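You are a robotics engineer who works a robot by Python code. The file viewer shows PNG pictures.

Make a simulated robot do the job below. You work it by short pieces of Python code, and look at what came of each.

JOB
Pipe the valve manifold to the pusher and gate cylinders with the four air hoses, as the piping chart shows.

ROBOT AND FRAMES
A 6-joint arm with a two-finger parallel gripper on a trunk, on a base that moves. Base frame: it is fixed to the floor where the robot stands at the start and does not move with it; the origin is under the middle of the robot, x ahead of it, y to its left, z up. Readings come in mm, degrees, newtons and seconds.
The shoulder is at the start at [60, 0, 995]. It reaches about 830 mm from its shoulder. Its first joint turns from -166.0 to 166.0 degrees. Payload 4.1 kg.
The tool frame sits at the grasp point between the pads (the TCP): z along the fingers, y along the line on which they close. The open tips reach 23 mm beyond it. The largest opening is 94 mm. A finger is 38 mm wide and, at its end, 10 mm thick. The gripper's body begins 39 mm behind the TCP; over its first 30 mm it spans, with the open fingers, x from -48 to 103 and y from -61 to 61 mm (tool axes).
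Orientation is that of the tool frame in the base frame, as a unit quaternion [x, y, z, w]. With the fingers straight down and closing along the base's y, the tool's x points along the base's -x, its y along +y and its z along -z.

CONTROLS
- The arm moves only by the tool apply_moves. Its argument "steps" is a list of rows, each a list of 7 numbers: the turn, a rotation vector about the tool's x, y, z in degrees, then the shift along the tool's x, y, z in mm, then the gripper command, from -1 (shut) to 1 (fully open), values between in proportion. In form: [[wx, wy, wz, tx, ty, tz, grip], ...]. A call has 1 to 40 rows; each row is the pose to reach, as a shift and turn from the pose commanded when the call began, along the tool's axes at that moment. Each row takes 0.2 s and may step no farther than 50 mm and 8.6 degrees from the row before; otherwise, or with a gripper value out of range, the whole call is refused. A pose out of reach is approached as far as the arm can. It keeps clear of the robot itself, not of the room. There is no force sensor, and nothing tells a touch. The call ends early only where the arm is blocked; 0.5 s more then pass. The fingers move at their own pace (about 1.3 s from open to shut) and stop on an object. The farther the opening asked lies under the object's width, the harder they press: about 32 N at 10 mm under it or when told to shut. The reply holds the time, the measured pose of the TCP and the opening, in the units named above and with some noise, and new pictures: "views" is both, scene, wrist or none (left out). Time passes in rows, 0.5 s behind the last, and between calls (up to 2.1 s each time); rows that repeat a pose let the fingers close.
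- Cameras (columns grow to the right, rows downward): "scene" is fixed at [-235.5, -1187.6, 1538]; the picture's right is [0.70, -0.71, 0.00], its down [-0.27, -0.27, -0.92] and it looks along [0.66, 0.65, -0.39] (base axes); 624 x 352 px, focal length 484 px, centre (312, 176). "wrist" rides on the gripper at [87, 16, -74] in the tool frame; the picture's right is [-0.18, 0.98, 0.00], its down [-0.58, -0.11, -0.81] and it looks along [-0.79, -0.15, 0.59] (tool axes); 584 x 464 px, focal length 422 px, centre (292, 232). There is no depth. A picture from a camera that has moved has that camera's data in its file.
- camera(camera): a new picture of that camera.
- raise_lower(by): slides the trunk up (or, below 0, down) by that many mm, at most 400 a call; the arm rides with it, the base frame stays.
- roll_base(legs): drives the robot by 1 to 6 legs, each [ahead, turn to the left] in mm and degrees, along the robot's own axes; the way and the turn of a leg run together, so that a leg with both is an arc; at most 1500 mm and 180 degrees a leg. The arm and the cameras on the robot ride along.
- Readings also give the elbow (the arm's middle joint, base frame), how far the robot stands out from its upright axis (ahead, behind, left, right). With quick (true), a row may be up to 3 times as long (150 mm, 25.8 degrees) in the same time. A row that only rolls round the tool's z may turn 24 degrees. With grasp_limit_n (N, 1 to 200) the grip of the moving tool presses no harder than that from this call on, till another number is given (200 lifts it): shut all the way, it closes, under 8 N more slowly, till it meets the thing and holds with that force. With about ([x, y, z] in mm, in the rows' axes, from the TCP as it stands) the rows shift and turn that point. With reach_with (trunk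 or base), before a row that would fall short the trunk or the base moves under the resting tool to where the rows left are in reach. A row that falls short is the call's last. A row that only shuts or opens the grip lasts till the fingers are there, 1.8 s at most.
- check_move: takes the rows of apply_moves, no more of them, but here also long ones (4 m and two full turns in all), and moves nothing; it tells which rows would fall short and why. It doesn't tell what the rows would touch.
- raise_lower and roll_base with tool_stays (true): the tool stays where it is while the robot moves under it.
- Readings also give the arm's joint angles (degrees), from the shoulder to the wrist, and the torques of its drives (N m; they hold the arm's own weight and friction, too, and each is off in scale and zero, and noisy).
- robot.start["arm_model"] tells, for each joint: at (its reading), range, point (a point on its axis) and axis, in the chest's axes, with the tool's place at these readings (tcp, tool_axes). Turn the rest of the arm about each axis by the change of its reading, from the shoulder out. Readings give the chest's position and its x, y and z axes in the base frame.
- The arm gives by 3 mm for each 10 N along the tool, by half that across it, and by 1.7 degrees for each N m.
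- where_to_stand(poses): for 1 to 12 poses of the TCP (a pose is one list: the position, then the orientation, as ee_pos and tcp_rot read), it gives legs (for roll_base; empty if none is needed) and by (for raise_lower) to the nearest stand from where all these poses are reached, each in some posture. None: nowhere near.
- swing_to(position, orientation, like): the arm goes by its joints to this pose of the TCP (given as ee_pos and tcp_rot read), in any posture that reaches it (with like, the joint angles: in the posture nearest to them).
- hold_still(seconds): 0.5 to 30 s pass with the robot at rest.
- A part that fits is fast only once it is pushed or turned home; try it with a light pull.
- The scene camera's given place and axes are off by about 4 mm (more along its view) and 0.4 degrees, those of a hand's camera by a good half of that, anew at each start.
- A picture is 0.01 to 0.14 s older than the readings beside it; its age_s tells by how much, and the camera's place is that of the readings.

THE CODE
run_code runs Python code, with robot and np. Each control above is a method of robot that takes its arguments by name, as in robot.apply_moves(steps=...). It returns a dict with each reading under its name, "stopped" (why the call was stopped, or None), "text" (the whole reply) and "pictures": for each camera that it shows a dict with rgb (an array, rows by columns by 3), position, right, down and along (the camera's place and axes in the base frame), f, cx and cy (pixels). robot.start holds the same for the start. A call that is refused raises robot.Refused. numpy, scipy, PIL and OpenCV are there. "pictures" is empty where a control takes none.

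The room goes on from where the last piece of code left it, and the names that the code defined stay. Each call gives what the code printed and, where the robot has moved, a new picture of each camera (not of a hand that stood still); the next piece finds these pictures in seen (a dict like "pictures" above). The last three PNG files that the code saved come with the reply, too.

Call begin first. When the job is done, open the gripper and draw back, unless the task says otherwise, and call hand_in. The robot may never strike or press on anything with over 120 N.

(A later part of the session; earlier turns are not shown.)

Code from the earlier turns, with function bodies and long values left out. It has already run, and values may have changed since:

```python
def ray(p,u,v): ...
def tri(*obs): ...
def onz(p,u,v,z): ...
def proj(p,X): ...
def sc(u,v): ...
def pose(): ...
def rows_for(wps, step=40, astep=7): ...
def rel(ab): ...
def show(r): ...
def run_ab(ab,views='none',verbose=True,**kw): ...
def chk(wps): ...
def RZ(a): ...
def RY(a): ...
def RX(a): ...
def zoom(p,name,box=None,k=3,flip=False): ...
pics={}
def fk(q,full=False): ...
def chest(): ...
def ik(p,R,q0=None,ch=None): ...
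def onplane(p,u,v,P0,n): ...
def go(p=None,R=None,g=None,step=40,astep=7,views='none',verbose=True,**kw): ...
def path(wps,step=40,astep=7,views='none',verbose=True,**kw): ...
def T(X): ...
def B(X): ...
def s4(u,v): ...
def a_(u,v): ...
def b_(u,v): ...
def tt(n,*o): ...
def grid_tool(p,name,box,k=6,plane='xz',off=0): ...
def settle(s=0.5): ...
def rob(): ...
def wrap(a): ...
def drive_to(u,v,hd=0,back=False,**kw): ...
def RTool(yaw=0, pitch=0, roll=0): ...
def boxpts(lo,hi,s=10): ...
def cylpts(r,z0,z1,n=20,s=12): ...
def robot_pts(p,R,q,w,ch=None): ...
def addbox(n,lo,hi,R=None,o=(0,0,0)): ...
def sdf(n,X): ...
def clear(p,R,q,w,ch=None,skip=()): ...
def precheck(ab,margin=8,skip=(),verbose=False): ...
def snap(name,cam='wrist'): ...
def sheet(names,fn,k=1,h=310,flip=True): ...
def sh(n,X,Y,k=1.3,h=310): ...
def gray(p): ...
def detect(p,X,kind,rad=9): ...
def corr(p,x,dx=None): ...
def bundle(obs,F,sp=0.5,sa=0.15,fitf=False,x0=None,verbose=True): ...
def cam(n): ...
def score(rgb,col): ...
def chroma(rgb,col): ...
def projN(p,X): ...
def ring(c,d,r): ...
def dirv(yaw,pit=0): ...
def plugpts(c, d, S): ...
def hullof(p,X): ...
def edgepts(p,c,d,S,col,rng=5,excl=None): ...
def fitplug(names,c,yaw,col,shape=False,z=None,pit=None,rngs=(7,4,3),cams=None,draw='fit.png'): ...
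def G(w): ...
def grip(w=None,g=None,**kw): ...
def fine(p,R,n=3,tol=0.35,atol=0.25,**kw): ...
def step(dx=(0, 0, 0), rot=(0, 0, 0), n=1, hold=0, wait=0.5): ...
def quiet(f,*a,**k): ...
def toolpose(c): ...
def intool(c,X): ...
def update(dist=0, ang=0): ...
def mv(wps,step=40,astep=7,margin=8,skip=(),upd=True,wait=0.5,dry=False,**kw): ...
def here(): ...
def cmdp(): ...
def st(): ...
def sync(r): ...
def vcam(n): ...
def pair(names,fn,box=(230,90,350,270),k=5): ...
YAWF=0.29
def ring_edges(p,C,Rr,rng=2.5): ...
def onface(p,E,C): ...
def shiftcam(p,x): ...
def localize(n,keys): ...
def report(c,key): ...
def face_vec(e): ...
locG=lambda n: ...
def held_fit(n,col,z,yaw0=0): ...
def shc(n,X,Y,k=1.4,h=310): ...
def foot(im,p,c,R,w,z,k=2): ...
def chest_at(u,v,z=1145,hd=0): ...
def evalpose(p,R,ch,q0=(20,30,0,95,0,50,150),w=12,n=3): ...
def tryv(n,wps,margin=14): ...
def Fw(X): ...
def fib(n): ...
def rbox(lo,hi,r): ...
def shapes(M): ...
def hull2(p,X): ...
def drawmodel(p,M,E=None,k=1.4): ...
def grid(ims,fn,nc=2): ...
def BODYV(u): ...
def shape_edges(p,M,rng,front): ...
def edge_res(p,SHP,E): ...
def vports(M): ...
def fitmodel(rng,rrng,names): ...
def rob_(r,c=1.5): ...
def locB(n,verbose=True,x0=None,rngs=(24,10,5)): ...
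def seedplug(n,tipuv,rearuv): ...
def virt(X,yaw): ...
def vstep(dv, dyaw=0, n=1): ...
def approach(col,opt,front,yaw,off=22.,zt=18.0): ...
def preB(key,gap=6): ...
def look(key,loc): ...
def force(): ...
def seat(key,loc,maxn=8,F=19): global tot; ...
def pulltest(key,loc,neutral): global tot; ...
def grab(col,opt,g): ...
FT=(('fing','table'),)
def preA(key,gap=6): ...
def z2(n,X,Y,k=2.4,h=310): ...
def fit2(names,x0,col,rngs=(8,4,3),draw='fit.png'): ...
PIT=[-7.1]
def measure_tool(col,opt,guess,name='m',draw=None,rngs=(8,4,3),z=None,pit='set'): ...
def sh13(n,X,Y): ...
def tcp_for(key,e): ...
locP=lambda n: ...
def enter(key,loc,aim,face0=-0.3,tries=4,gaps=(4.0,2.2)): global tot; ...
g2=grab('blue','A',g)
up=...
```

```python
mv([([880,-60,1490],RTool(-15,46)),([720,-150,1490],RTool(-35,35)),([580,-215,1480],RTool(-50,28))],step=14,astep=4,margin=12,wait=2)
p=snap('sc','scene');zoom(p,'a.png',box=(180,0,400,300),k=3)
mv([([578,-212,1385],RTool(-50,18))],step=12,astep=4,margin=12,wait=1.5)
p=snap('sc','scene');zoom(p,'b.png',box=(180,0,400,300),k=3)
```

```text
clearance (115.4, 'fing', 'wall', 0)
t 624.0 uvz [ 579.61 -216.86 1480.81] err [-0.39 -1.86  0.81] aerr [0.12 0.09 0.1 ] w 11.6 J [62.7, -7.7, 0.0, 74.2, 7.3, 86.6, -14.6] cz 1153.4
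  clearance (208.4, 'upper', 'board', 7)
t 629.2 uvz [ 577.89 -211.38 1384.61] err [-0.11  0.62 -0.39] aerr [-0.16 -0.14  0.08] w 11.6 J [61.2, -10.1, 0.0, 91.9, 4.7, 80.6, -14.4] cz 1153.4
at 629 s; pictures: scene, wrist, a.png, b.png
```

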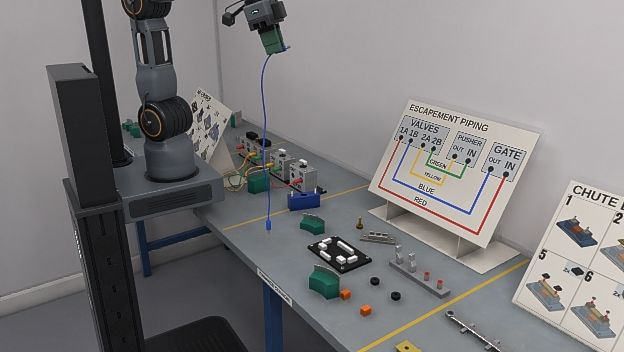

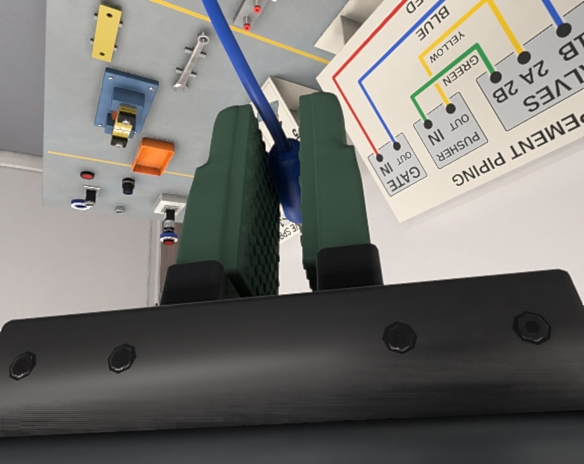

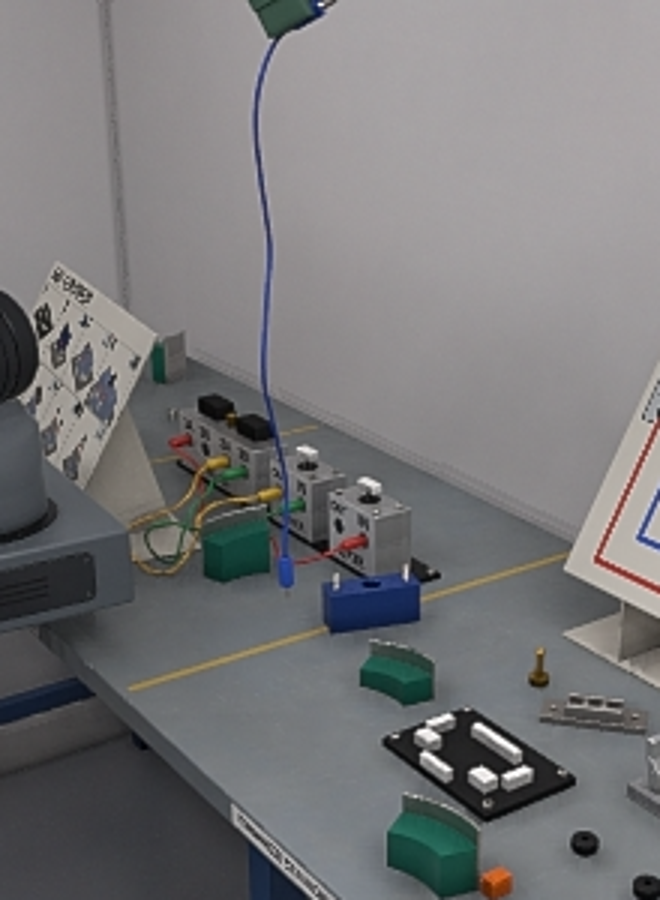

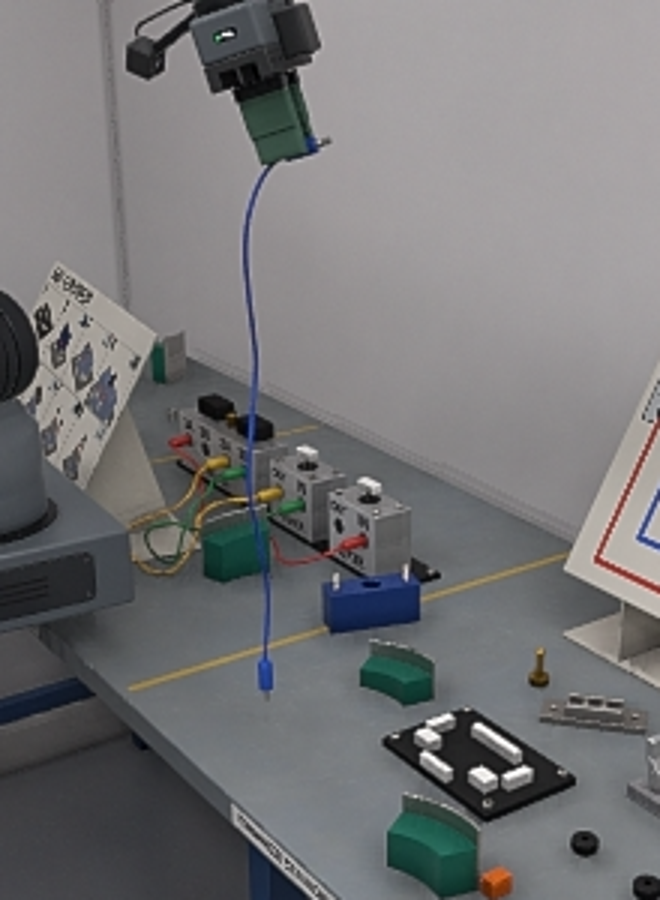

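```python
mv([([570,-295,1385],RTool(-50,20))],step=10,astep=4,margin=12,wait=1.5)
mv([([572,-285,1345],),([580,-250,1315],RTool(-45,15)),([600,-180,1275],RTool(-35,10)),([640,-80,1195],RTool(-20,5))],step=12,astep=4,margin=12)
p=snap('sc','scene');zoom(p,'a.png',box=(180,50,400,300),k=3.5)
mv([([690,10,1095],RTool(-5)),([735,60,1010],RTool(YAWF))],step=14,astep=4,margin=12)
p=snap('sc','scene');zoom(p,'b.png',box=(180,50,400,300),k=3.5)
print(measure_tool('blue','A',g2,'h2',rngs=(4,3),z=-19.02))
```

```text
clearance (208.4, 'upper', 'board', 5)
t 633.2 uvz [ 570.45 -291.64 1383.41] err [ 0.45  3.36 -1.59] aerr [ 0.09 -0.2  -0.15] w 11.6 J [67.8, 2.2, 0.0, 79.4, 7.2, 79.5, -21.2] cz 1153.4
  clearance (199.2, 'upper', 'board', 26)
t 640.9 uvz [ 639.54  -78.67 1195.91] err [-0.46  1.33  0.91] aerr [-0.38  0.11 -0.08] w 11.6 J [37.2, -14.0, 0.0, 126.3, 2.2, 63.3, -21.5] cz 1153.4
  clearance (67.9, 'fing', 'gblk', 18)
t 645.6 uvz [ 735.17   58.96 1008.41] err [ 0.17 -1.04 -1.59] aerr [0.12 0.1  0.1 ] w 11.6 J [5.4, 14.8, 0.0, 131.8, -0.2, 33.4, -8.6] cz 1153.4
[ 23.34  -0.23 -19.02   0.15]
at 646 s; pictures: scene, wrist, a.png, b.png
```

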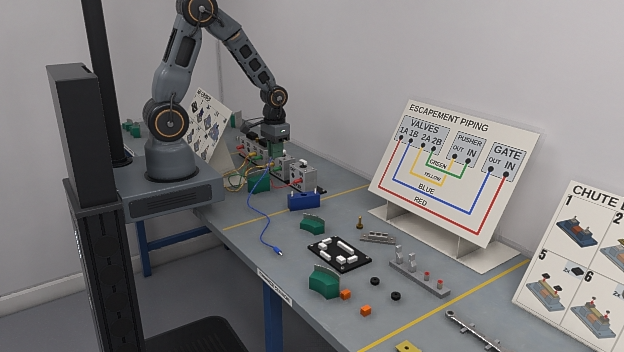

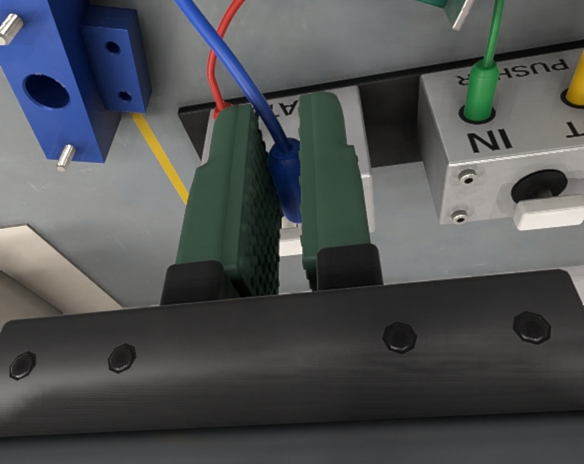

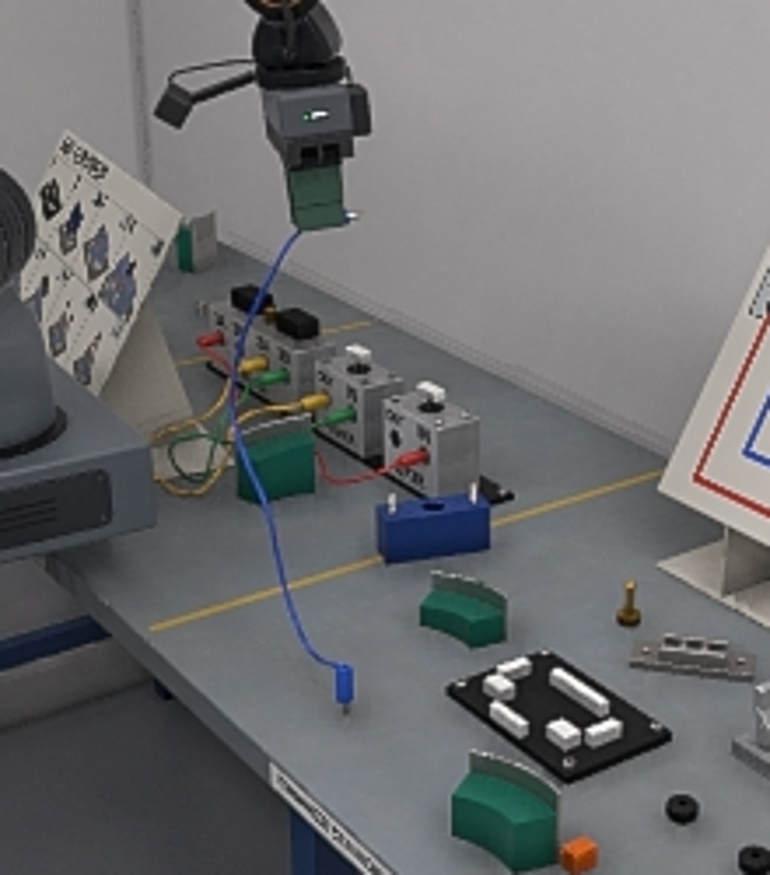

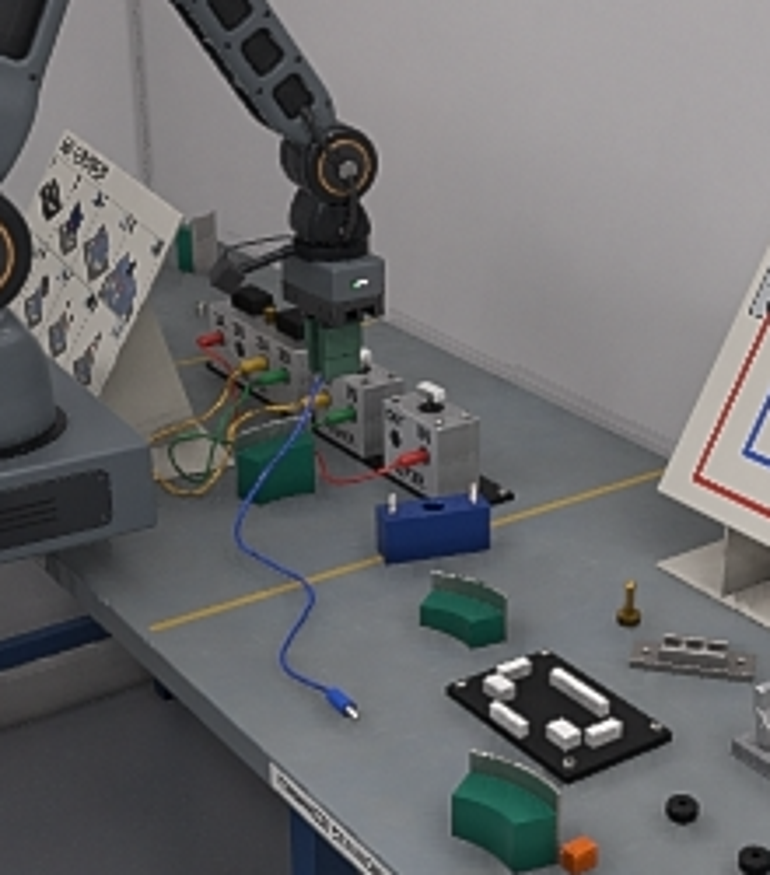

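```python
HELD=dict(front=np.array([-23.6,-0.2,19.3]),dir=np.array([-1.,0,0]))
addbox('gblk',[660,96,852],[733,126,902]);addbox('gblkw',[662,122,852],[746,135,921])
q=preA('GO',7)
mv([([q[0],q[1],970],),(q,)],margin=10,step=10)
locG=lambda n:localize(n,['GI','GO','PI','PO'])
e=look('GO',locG)
```

```text
clearance (15.2, 'ebox', 'knobs', 10)
t 648.6 uvz [762.22  66.16 919.21] err [-0.73  0.27  0.36] aerr [0.09 0.08 0.08] w 11.6 J [3.8, 33.1, 0.0, 125.4, -0.3, 21.5, -6.8] cz 1153.4
  loc {'GI': 0, 'GO': 23, 'PI': 37, 'PO': 0} shift [ 0.23  0.77 -0.78 -0.01  0.    0.06] sd [0.23 0.37 0.28] res 0.065
  tip-port (in,left,up) [-6.06 -0.02  0.08] front gap 18.06 axis yaw,pitch [-0.13 -0.07]
     loc TCP [763.92  66.21 918.97] ee [762.22  66.16 919.21] camraw [763.67  65.36 919.74] tau [-1.49, -14.92, 0.39, -3.5, 0.05, 0.12, -0.01]
at 649 s; pictures: scene, wrist
```

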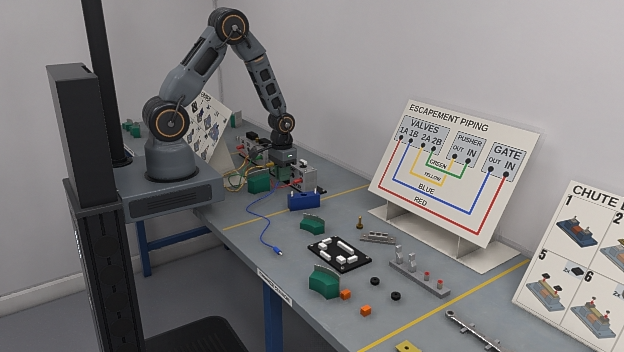

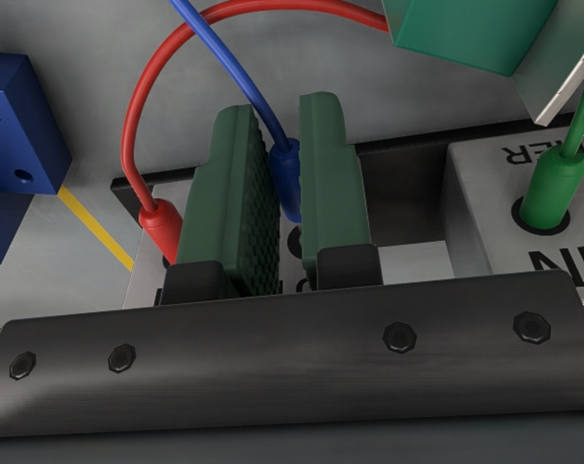

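```python
import inspect
print(st())
print(HELD)
ok=enter('GO',locG,(0.15,0.3),face0=-0.8)
print(ok)
```

```text
t 648.6 uvz [762.22  66.16 919.21] err [-0.45  0.17  0.22] aerr [0.07 0.06 0.06] w 11.6 J [3.8, 33.1, 0.0, 125.4, -0.3, 21.5, -6.8] cz 1153.4
None
{'front': array([-23.6,  -0.2,  19.3]), 'dir': array([-1.,  0.,  0.])}
  start [-6.05 -0.02  0.07]
  d [2.05 0.17 0.23] tip [-4.1  -0.03 -0.02] F 0.2
  d [1.85 0.09 0.16] tip [-2.68  0.31  0.94] F 0.1
  d [ 3.16 -0.05 -0.21] tip [0.48 0.13 0.73] F 0.6
  d [2.5 0.  0. ] tip [1.81 0.14 0.68] F 2.4
entered; tot 3.2208457321024113
True
at 653 s; pictures: scene, wrist
```

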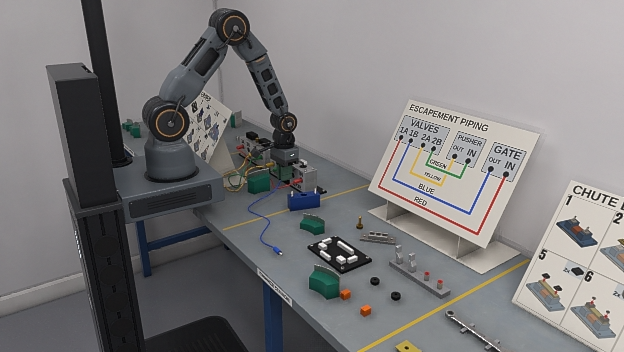

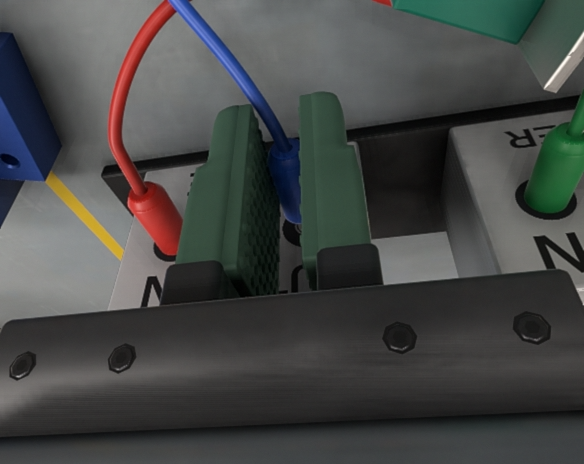

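```python
e=seat('GO',locG)
print(e)
```

```text
6.220845732102411 tip [3.97 0.18 0.58] F 3.0 ee [773.13  66.53 919.11]
9.220845732102411 tip [5.82 0.12 0.64] F 6.2 ee [774.99  66.37 919.71]
12.220845732102411 tip [6.96 0.18 0.61] F 9.4 ee [776.79  65.98 919.91]
15.220845732102411 tip [11.13  0.17  0.54] F 8.5 ee [781.74  66.69 920.01]
18.22084573210241 tip [11.79  0.23  0.6 ] F 11.4 ee [781.84  66.71 920.21]
21.22084573210241 tip [11.95  0.28  0.3 ] F 19.1 ee [781.94  66.73 920.31]
[11.95  0.28  0.3 ]
at 659 s; pictures: scene, wrist
```

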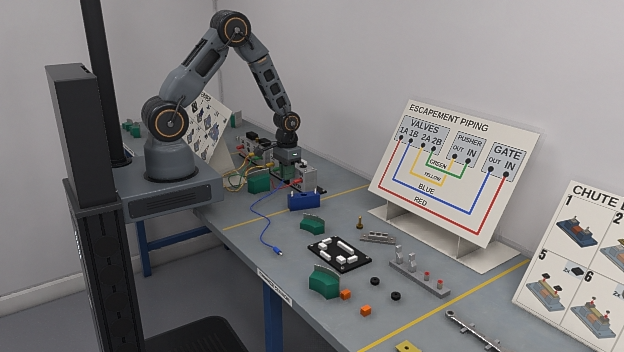

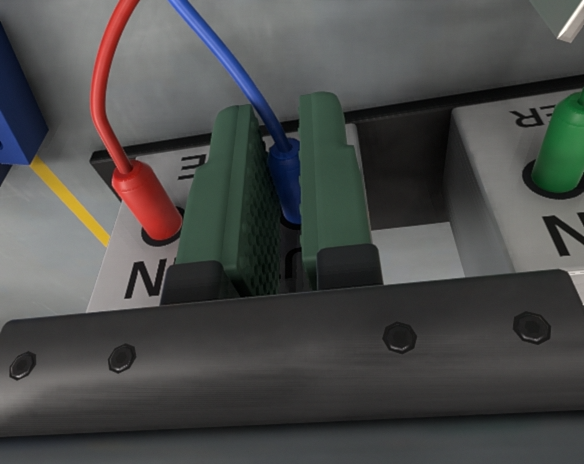

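```python
pulltest('GO',locG,11.5)
print(st())
```

```text
11.5 tip [11.71  0.18  0.52] tau6 0.16
8.3 tip [11.86  0.21  0.8 ] tau6 1.51
14.5 tip [11.64  0.17  0.6 ] tau6 -1.04
11.5 tip [11.8   0.12  0.47] tau6 0.09
t 663.9 uvz [781.62  66.77 919.91] err [1.12 0.48 0.74] aerr [-0.06 -0.16  0.06] w 11.6 J [3.4, 34.6, 0.0, 121.8, -0.3, 23.5, -6.5] cz 1153.8
None
at 664 s; pictures: scene, wrist
```

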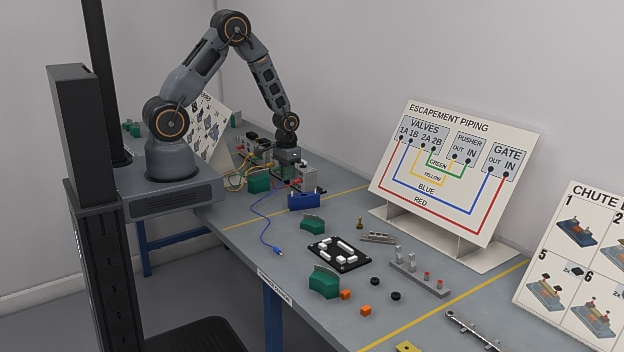

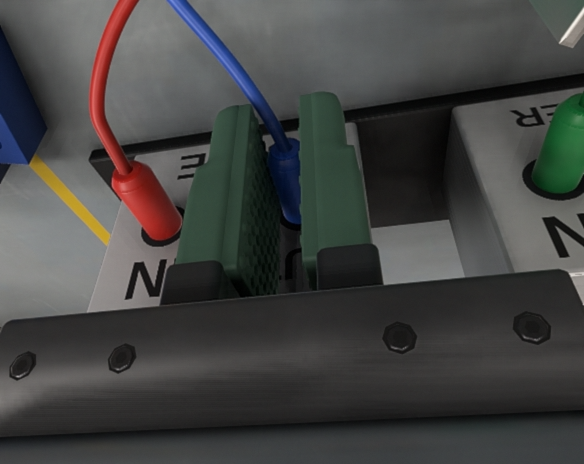

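```python
grip(w=26)
c=cmdp(); mv([([c[0]-3,c[1],c[2]+30],),([c[0]-3,c[1],1000],)],step=10,margin=1)
print(st()); print(rob())
```

```text
grip 26.5
  clearance (5.9, 'fing', 'gate', 0)
t 668.1 uvz [778.1   68.26 999.71] err [ 0.59  1.97 -0.29] aerr [-0.06 -0.16  0.06] w 26.5 J [3.3, 21.6, 0.0, 123.4, -0.2, 34.9, -6.5] cz 1153.8
t 668.1 uvz [778.1   68.26 999.71] err [ 0.4   1.35 -0.2 ] aerr [-0.05 -0.13  0.05] w 26.5 J [3.3, 21.6, 0.0, 123.4, -0.2, 34.9, -6.5] cz 1153.8
None
(np.float64(347.56290231083057), np.float64(114.92988704976635), -3.1999999999999993)
at 668 s; pictures: scene, wrist
```

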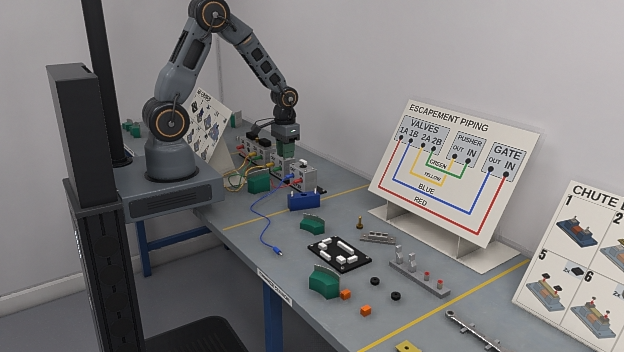

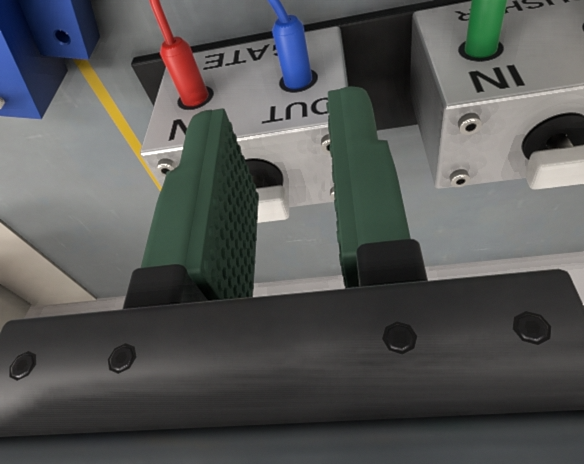

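```python
mv([([770,66,1150],),([660,100,1290],RTool(0))],step=40,margin=5)
print(st())
for vv in (230,250,270,290):
    ch=chest_at(350,vv,1153)
    for nm,p,R in (('1B',[781,381,919],RTool(180+YAWF)),('1Bpre',[760,381,919],RTool(180+YAWF)),('pick',[560,-250,876],RTool(90)),('hi',[790,200,1220],RTool(150))):
        print(vv,nm,evalpose(np.array(p,float),R,ch,None) if False else '',end='')
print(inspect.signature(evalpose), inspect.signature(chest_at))
```

```text
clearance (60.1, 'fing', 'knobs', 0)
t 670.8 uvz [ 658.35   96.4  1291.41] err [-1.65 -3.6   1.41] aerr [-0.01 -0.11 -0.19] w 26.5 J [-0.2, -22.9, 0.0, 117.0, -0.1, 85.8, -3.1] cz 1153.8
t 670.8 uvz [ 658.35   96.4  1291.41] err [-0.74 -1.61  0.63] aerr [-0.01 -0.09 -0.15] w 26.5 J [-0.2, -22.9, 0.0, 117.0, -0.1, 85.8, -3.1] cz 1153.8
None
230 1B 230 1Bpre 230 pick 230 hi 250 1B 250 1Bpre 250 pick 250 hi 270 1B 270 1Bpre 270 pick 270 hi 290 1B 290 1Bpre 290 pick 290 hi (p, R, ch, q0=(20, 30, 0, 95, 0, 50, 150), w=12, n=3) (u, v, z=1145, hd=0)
at 671 s; pictures: scene, wrist
```

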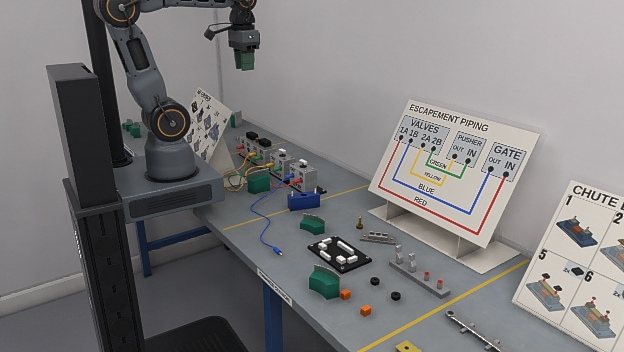

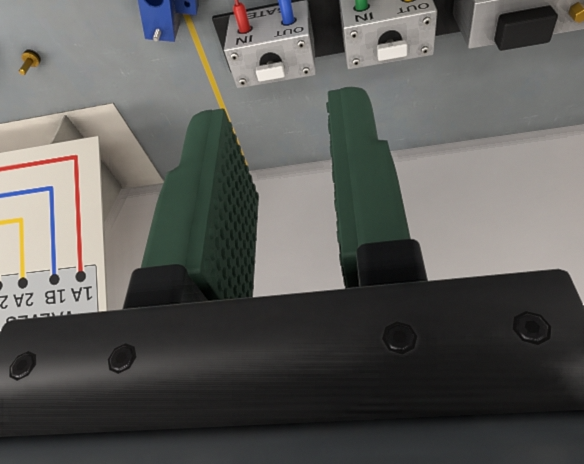

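```python
for vv in (200,230,250,270,290):
    ch=chest_at(350,vv,1153)
    for nm,p,R,q0 in (('1B',[781,381,919],RTool(180+YAWF),(-20,30,0,95,0,50,-160)),('1Bpre',[775,381,919],RTool(180+YAWF),(-20,30,0,95,0,50,-160)),('1Bhi',[785,381,1150],RTool(180+YAWF),(-20,30,0,95,0,50,-160)),('pick',[560,-250,876],RTool(90),(70,30,0,95,0,50,-160))):
        print(vv,nm,evalpose(np.array(p,float),R,ch,q0))
print(preB('1B'))
```

```text
200 1B (array([ -26.,   38.,    0.,  114.,    0.,   28., -154.]), 0.0, [(2.4, 'fing', 'valv'), (6.8, 'body', 'sol'), (15.9, 'fing', 'sol')])
200 1Bpre (array([ -26.,   38.,    0.,  115.,    0.,   28., -154.]), 0.0, [(8.4, 'fing', 'valv'), (12.8, 'body', 'sol'), (21.9, 'fing', 'sol')])
200 1Bhi (array([ -26.,   12.,    0.,  105.,    0.,   62., -155.]), 0.0, [(75.8, 'fing', 'board'), (95.1, 'body', 'board'), (97.9, 'ebox', 'board')])
200 pick (array([  72.,   51.,    0.,   97.,    0.,   32., -162.]), 0.0, [(1.0, 'fing', 'table'), (35.5, 'body', 'pcb'), (36.0, 'fing', 'pcb')])
230 1B (array([ -22.,   37.,    0.,  116.,    0.,   27., -158.]), 0.0, [(2.4, 'fing', 'valv'), (6.8, 'body', 'sol'), (15.9, 'fing', 'sol')])
230 1Bpre (array([ -22.,   36.,    0.,  118.,    0.,   26., -158.]), 0.0, [(8.4, 'fing', 'valv'), (12.8, 'body', 'sol'), (21.9, 'fing', 'sol')])
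230 1Bhi (array([ -22.,   10.,    0.,  108.,    0.,   62., -158.]), 0.0, [(75.8, 'fing', 'board'), (95.1, 'body', 'board'), (97.9, 'ebox', 'board')])
230 pick (array([  73.,   55.,    0.,   89.,    0.,   36., -163.]), 0.0, [(1.0, 'fing', 'table'), (35.5, 'body', 'pcb'), (36.0, 'fing', 'pcb')])
250 1B (array([ -19.,   36.,    0.,  118.,    0.,   26., -161.]), 0.0, [(2.4, 'fing', 'valv'), (6.8, 'body', 'sol'), (15.9, 'fing', 'sol')])
250 1Bpre (array([ -20.,   36.,    0.,  119.,    0.,   25., -161.]), 0.0, [(8.4, 'fing', 'valv'), (12.8, 'body', 'sol'), (21.9, 'fing', 'sol')])
250 1Bhi (array([ -19.,    9.,    0.,  110.,    0.,   61., -161.]), 0.0, [(75.8, 'fing', 'board'), (95.1, 'body', 'board'), (97.9, 'ebox', 'board')])
250 pick (array([  73.,   57.,    0.,   84.,    0.,   39., -163.]), 0.0, [(1.0, 'fing', 'table'), (35.5, 'body', 'pcb'), (36.0, 'fing', 'pcb')])
270 1B (array([ -17.,   36.,    0.,  119.,    0.,   25., -164.]), 0.0, [(2.4, 'fing', 'valv'), (6.8, 'body', 'sol'), (15.9, 'fing', 'sol')])
270 1Bpre (array([ -17.,   35.,    0.,  120.,    0.,   24., -163.]), 0.0, [(8.4, 'fing', 'valv'), (12.8, 'body', 'sol'), (21.9, 'fing', 'sol')])
270 1Bhi (array([ -16.,    8.,    0.,  111.,    0.,   61., -164.]), 0.0, [(75.8, 'fing', 'board'), (95.1, 'body', 'board'), (97.9, 'ebox', 'board')])
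270 pick (array([  74.,   60.,    0.,   78.,    0.,   42., -164.]), 0.0, [(1.0, 'fing', 'table'), (35.5, 'body', 'pcb'), (36.0, 'fing', 'pcb')])
290 1B (array([ -14.,   35.,    0.,  120.,    0.,   25., -167.]), 0.0, [(2.4, 'fing', 'valv'), (6.8, 'body', 'sol'), (15.9, 'fing', 'sol')])
290 1Bpre (array([ -14.,   35.,    0.,  122.,    0.,   24., -166.]), 0.0, [(8.4, 'fing', 'valv'), (12.8, 'body', 'sol'), (21.9, 'fing', 'sol')])
290 1Bhi (array([ -14.,    7.,    0.,  112.,    0.,   61., -167.]), 0.0, [(75.8, 'fing', 'board'), (95.1, 'body', 'board'), (97.9, 'ebox', 'board')])
290 pick (array([  74.,   63.,    0.,   71.,    0.,   46., -164.]), 0.0, [(1.0, 'fing', 'table'), (35.5, 'body', 'pcb'), (36.0, 'fing', 'pcb')])
[809.5  381.27 919.09]
at 671 s; pictures: none, as the robot has not moved
```

```python
for vv in (200,230,250,270,290):
    ch=chest_at(350,vv,1153)
    for nm,p,R,q0 in (('1B',[782,381,919],RTool(180+YAWF),(-20,30,0,95,0,50,-160)),('1Bpre',[764,381,919],RTool(180+YAWF),(-20,30,0,95,0,50,-160)),('1Bmid',[775,381,1000],RTool(180+YAWF),(-20,30,0,95,0,50,-160))):
        r=evalpose(np.array(p,float),R,ch,q0,n=30)
        print(vv,nm,[x for x in r[2] if x[2]=='board'][:3])
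```

```text
200 1B [(31.8, 'fore', 'board'), (37.5, 'wrist', 'board'), (67.1, 'j7', 'board')]
200 1Bpre [(16.7, 'fore', 'board'), (19.8, 'wrist', 'board'), (51.6, 'j7', 'board')]
200 1Bmid [(41.9, 'ebox', 'board'), (43.1, 'j7', 'board'), (51.6, 'wrist', 'board')]
230 1B [(33.1, 'fore', 'board'), (38.7, 'wrist', 'board'), (67.1, 'j7', 'board')]
230 1Bpre [(18.2, 'fore', 'board'), (21.8, 'wrist', 'board'), (51.6, 'j7', 'board')]
230 1Bmid [(41.9, 'ebox', 'board'), (43.1, 'j7', 'board'), (53.0, 'body', 'board')]
250 1B [(34.1, 'fore', 'board'), (39.8, 'wrist', 'board'), (67.1, 'j7', 'board')]
250 1Bpre [(19.3, 'fore', 'board'), (22.7, 'wrist', 'board'), (51.6, 'j7', 'board')]
250 1Bmid [(41.9, 'ebox', 'board'), (43.1, 'j7', 'board'), (53.0, 'body', 'board')]
270 1B [(35.2, 'fore', 'board'), (41.0, 'wrist', 'board'), (67.1, 'j7', 'board')]
270 1Bpre [(20.5, 'fore', 'board'), (23.8, 'wrist', 'board'), (51.6, 'j7', 'board')]
270 1Bmid [(41.9, 'ebox', 'board'), (43.1, 'j7', 'board'), (53.0, 'body', 'board')]
290 1B [(36.3, 'fore', 'board'), (42.5, 'wrist', 'board'), (67.1, 'j7', 'board')]
290 1Bpre [(21.7, 'fore', 'board'), (25.2, 'wrist', 'board'), (51.6, 'j7', 'board')]
290 1Bmid [(41.9, 'ebox', 'board'), (43.1, 'j7', 'board'), (53.0, 'body', 'board')]
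at 671 s; pictures: none, as the robot has not moved
```

```python
r=robot.roll_base(legs=[[-90,0]]); sync(r); print(r['stopped'],rob())
drive_to(262,260)
print(rob())
```

```text
None (np.float64(258.59842441935547), np.float64(117.71586506425928), -3.299999999999999)
[[0, 91.93049519222649], [142.32478972702862, 0], [0, -88.6304951922265]]
None (np.float64(259.81924996620296), np.float64(255.09315425349962), 0.5999999999999996)
(np.float64(259.81924996620296), np.float64(255.09315425349962), 0.5999999999999996)
at 681 s; pictures: scene, wrist
```

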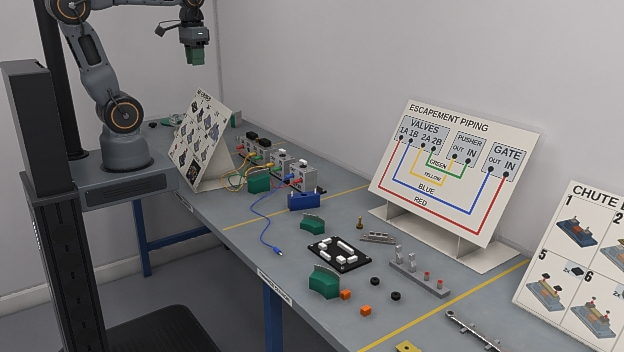

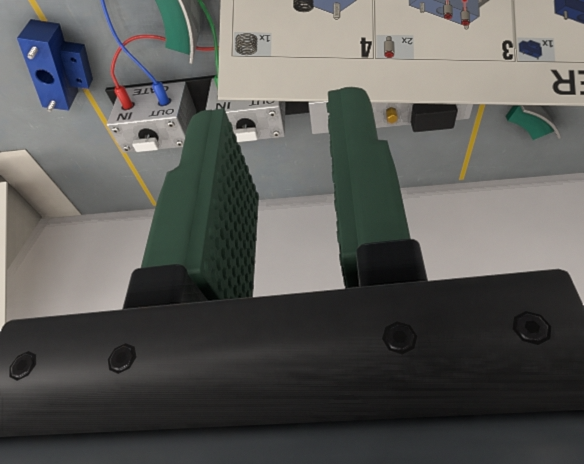

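```python
r=robot.roll_base(legs=[[86,0]]); sync(r); print(r['stopped'],rob())
settle(); print(st())
print(mv([([640,60,1250],RTool(10)),([590,-100,1150],RTool(50)),([560,-250,1020],RTool(90))],dry=True))
```

```text
None (np.float64(348.1898714439641), np.float64(254.434929645746), 0.40000000000000036)
t 683.0 uvz [ 659.92  259.57 1292.31] err [0. 0. 0.] aerr [0. 0. 0.] w 26.5 J [-0.1, -22.9, 0.0, 117.0, -0.1, 85.7, -3.2] cz 1153.9
None
  clearance (116.4, 'fing', 'gblk4', 17)
None
at 683 s; pictures: scene, wrist
```

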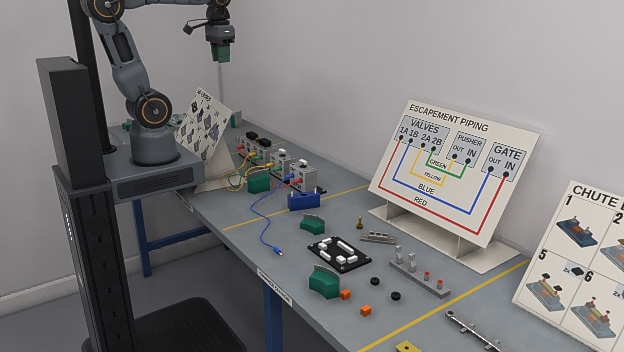

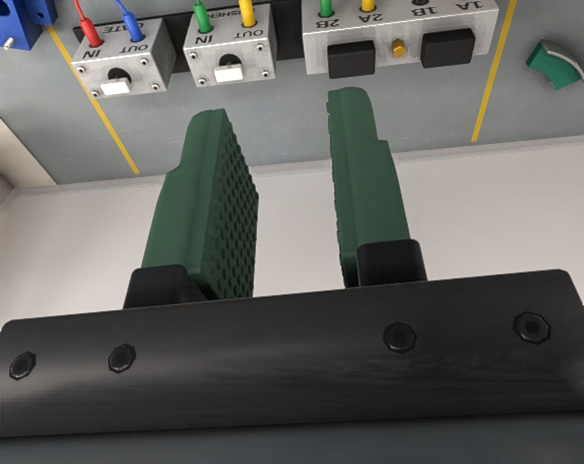

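```python
mv([([640,60,1250],RTool(10)),([590,-100,1150],RTool(50)),([560,-250,1000],RTool(90))])
snap('bf0')
```

```text
clearance (101.3, 'fing', 'gblk4', 17)
t 687.6 uvz [ 559.87 -250.57  996.01] err [-0.13 -0.57 -3.99] aerr [-0.15  0.18 -0.01] w 26.5 J [73.8, 44.2, 0.0, 84.1, -0.2, 51.5, -163.4] cz 1153.9
at 688 s; pictures: scene, wrist
```

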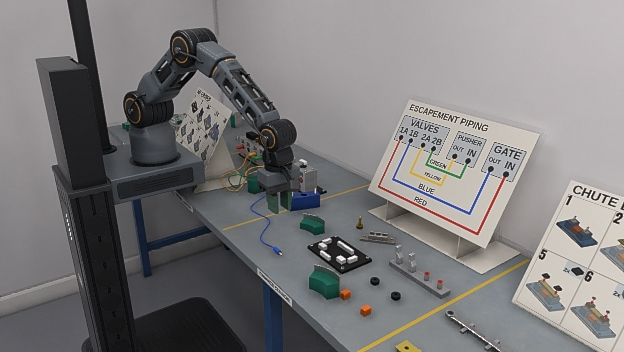

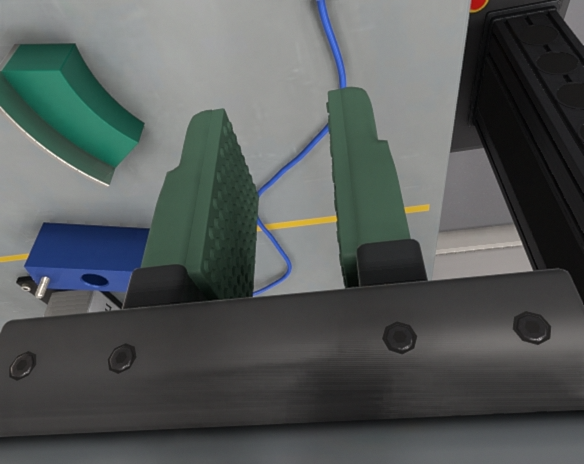

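```python
mv([([545,-290,940],RTool(90),G(32))])
settle()
snap('bf1'); print(st())
```

```text
clearance (59.5, 'fing', 'pcb', 1)
t 689.1 uvz [ 546.41 -287.51  940.01] err [1.41 2.49 0.01] aerr [-0.15  0.18 -0.01] w 31.6 J [76.3, 55.6, 0.0, 73.4, -0.2, 50.8, -165.8] cz 1153.9
t 689.6 uvz [ 546.43 -287.61  940.01] err [0. 0. 0.] aerr [0. 0. 0.] w 31.6 J [76.3, 55.6, 0.0, 73.4, -0.2, 50.8, -165.8] cz 1153.9
None
at 690 s; pictures: scene, wrist
```

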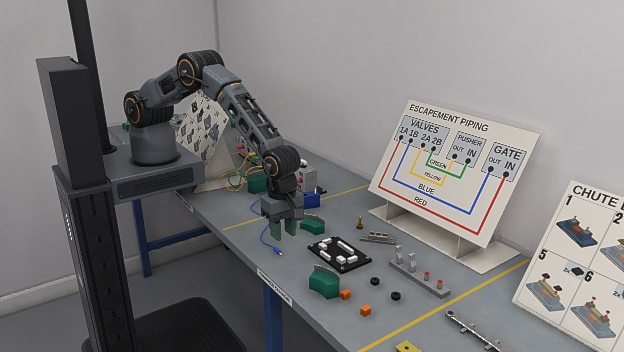

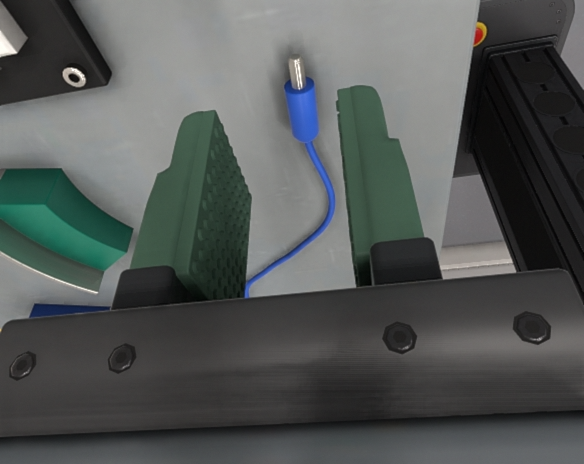

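```python
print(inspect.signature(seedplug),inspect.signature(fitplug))
f,y=seedplug('bf1',(295,57),(306,141)); print(f,y)
res=fitplug(['bf1'],f,y,'blue',draw='fit.png'); print(res)
```

```text
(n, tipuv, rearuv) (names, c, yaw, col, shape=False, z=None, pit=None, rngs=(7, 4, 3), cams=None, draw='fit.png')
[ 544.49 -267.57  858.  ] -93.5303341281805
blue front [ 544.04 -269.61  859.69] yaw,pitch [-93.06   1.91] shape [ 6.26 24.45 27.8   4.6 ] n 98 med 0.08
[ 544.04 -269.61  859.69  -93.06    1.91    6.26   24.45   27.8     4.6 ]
at 690 s; pictures: fit.png
```

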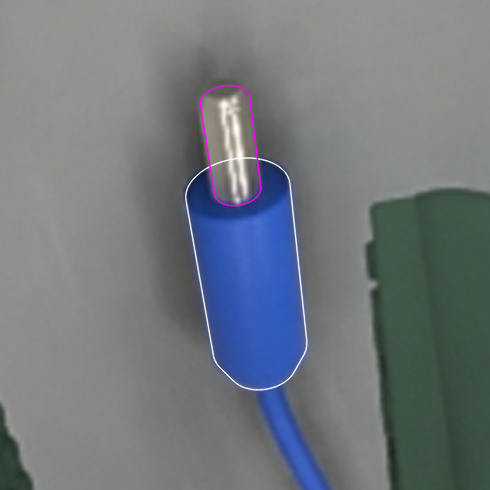

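```python
res=fitplug(['bf1'],res[:3],res[3],'blue',z=857.8,pit=0,draw='fit.png'); print(res)
fr=np.array(res[:3]); yw=res[3]
d=np.array([np.cos(np.radians(yw)),np.sin(np.radians(yw)),0])
p=fr-22.3*d; p[2]=908
mv([(p,RTool(yw+180),G(30))],step=15,skip=FT)
settle(); snap('bf2')
res2=fitplug(['bf2'],fr,yw,'blue',draw='fit2.png'); print(res2)
res3=fitplug(['bf2'],fr,yw,'blue',z=857.8,pit=0,draw='fit3.png'); print(res3)
```

```text
blue front [ 544.22 -268.61  857.8 ] yaw,pitch [-92.96   0.  ] shape [ 6.26 24.45 27.8   4.6 ] n 98 med 0.14
[ 544.22 -268.61  857.8   -92.96    0.      6.26   24.45   27.8     4.6 ]
  clearance (46.9, 'fing', 'pcb', 3)
t 691.5 uvz [ 542.17 -248.33  910.41] err [-3.19 -1.99  2.41] aerr [ 0.23 -0.11 -0.12] w 29.6 J [75.6, 53.0, 0.0, 84.8, 0.3, 42.2, -162.7] cz 1153.9
blue front [ 544.89 -270.69  861.24] yaw,pitch [-93.5    3.63] shape [ 6.26 24.45 27.8   4.6 ] n 138 med 0.07
[ 544.89 -270.69  861.24  -93.5     3.63    6.26   24.45   27.8     4.6 ]
blue front [ 545.51 -269.26  857.8 ] yaw,pitch [-92.92  -0.  ] shape [ 6.35 24.45 27.8   4.6 ] n 139 med 0.14
[ 545.51 -269.26  857.8   -92.92   -0.      6.35   24.45   27.8     4.6 ]
at 692 s; pictures: scene, wrist, fit.png, fit2.png, fit3.png
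```

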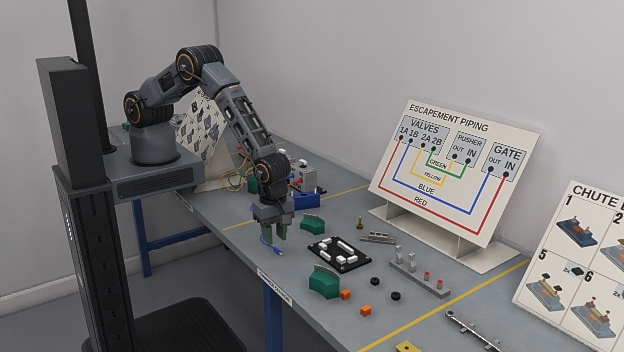

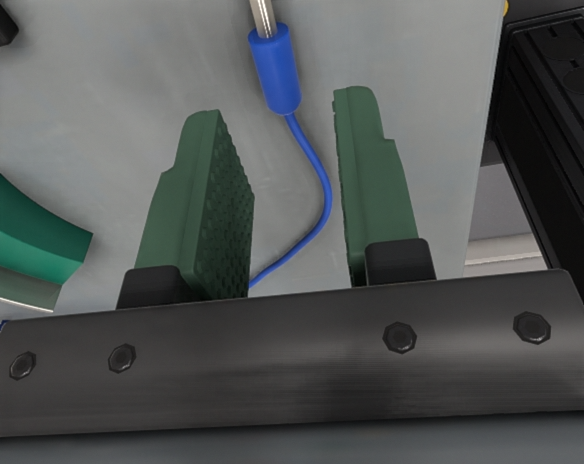

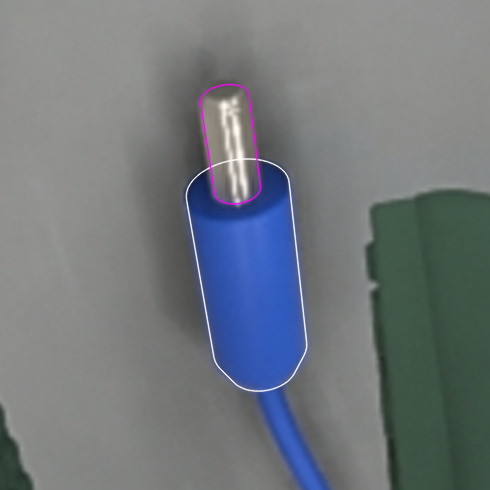

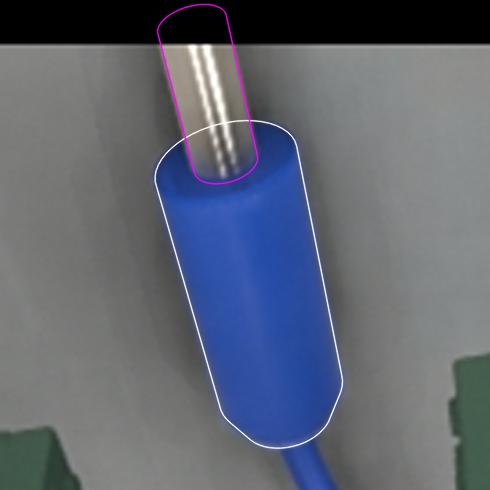

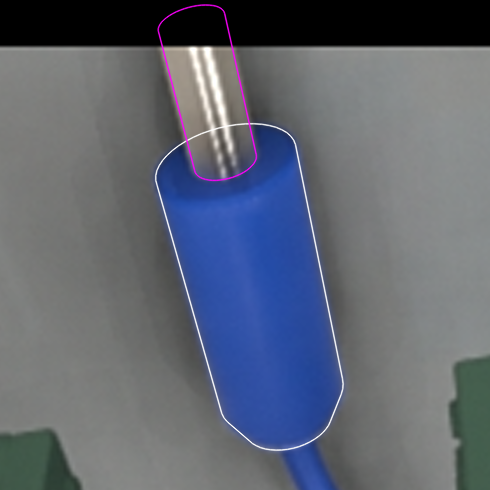

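```python
print(PIT)
out=approach('blue','B',np.array(res3[:3]),res3[3],off=22.3,zt=18.2)
print(out); print(st())
```

```text
[0]
  plug in hand [-22.     0.73 -31.12 180.44] TCP [ 546.52 -246.52  889.01] [ 547.02 -247.7   889.13] tau [-1.45, -21.54, 0.43, -5.32, 0.05, 0.06, -0.01]
  plug in hand [-23.32  -1.53 -21.79 179.95] TCP [ 543.03 -246.34  879.61] [ 544.36 -245.4   881.18] tau [-1.54, -21.25, 0.44, -5.4, 0.04, 0.08, 0.01]
  plug in hand [-22.1    0.19 -18.73 179.96] TCP [ 546.04 -247.82  875.91] [ 544.54 -246.66  876.78] tau [-1.45, -21.58, 0.37, -5.27, 0.06, 0.06, -0.02]
[-22.1    0.19 -18.73 179.96]
t 695.7 uvz [ 546.04 -247.82  875.91] err [ 0.12 -0.39  0.33] aerr [-0.03  0.04  0.05] w 29.6 J [75.2, 57.6, 0.0, 83.1, 0.3, 39.3, -162.3] cz 1153.9
None
at 696 s; pictures: scene, wrist, fit.png
```

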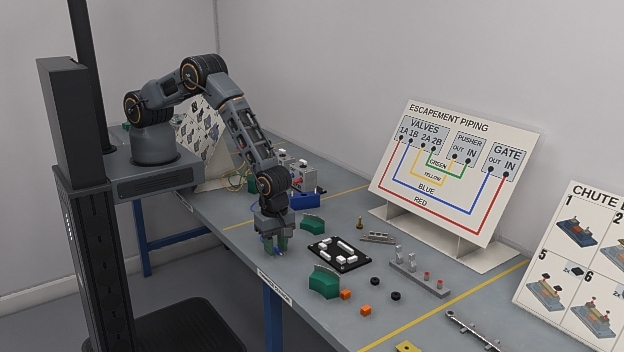

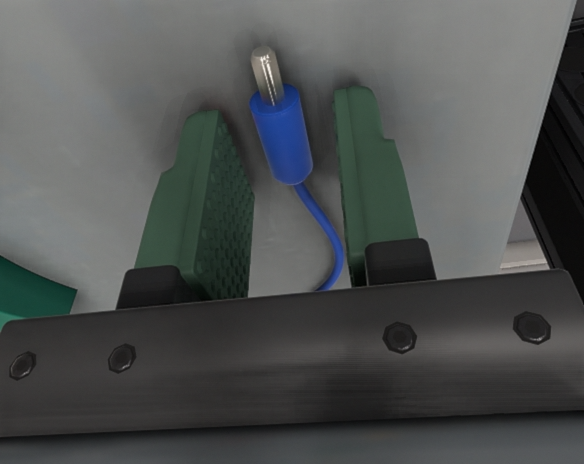

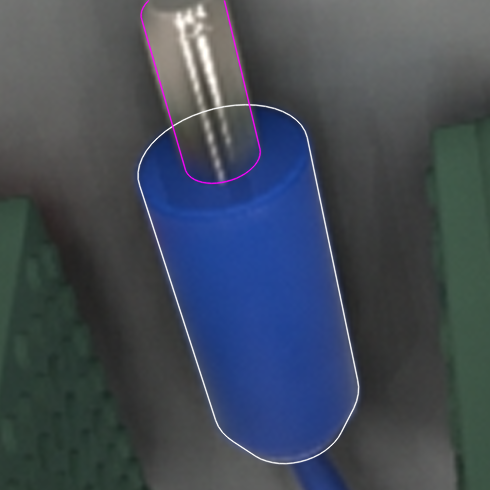

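```python
g=grab('blue','B',out); print(g); print(st())
```

```text
grip 11.6
closed [-21.96  -0.26 -18.73 180.32] [-21.41  -0.42 -19.52 180.14]
  clearance (10.1, 'fing', 'table', 0)
t 699.1 uvz [ 544.77 -245.31  914.61] err [-1.16  2.13 -0.39] aerr [-0.03  0.04  0.05] w 11.5 J [75.3, 52.5, 0.0, 85.0, 0.3, 42.6, -162.4] cz 1153.9
lifted [-21.87  -0.3  -18.73 180.86] [-21.3   -0.47 -19.56 180.74]
[-21.87  -0.3  -18.73 180.86]
t 699.1 uvz [ 544.77 -245.31  914.61] err [-0.89  1.63 -0.3 ] aerr [-0.02  0.03  0.04] w 11.5 J [75.3, 52.5, 0.0, 85.0, 0.3, 42.6, -162.4] cz 1153.9
None
at 699 s; pictures: scene, wrist, c.png
```

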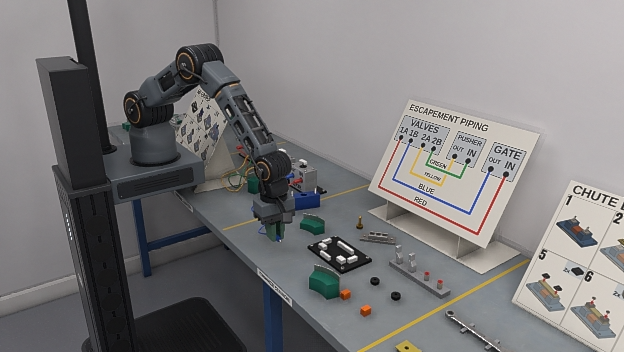

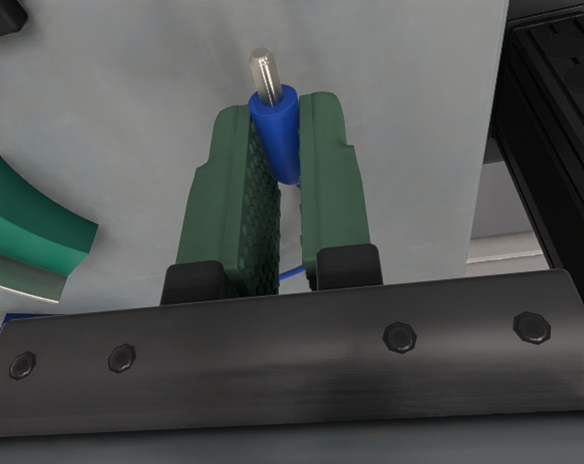

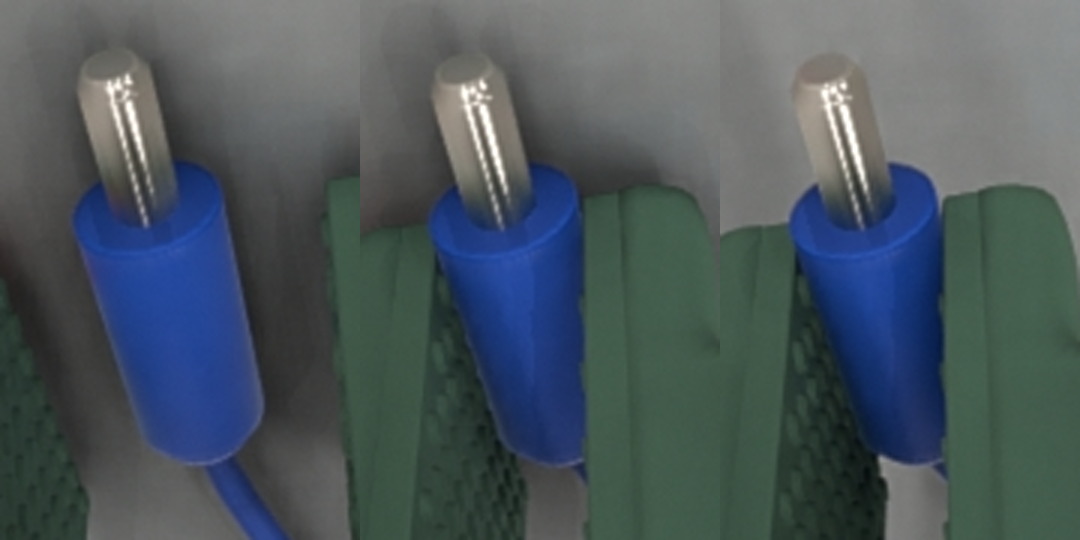

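```python
HELD=dict(front=np.array([21.4,-0.4,19.5]),dir=np.array([1.,0,0]))
mv([([565,-210,1000],RTool(92)),([620,-120,1110],RTool(100)),([690,-20,1220],RTool(120))],step=25)
snap('s1','scene'); zoom(cam('s1') if False else 's1','z.png',(170,60,370,270),4) if False else None
from PIL import Image
im=Image.fromarray(robot.camera(camera='scene')['pictures']['scene']['rgb']).crop((170,40,370,270)).resize((800,920),Image.LANCZOS); im.save('z.png')
```

```text
clearance (60.9, 'fing', 'table', 0)
t 703.8 uvz [ 690.1   -18.45 1220.61] err [0.1  1.55 0.61] aerr [-0.13 -0.19 -0.1 ] w 11.5 J [44.9, 5.0, 0.0, 102.2, -0.1, 72.8, -164.7] cz 1153.9
at 704 s; pictures: scene, wrist, z.png
```

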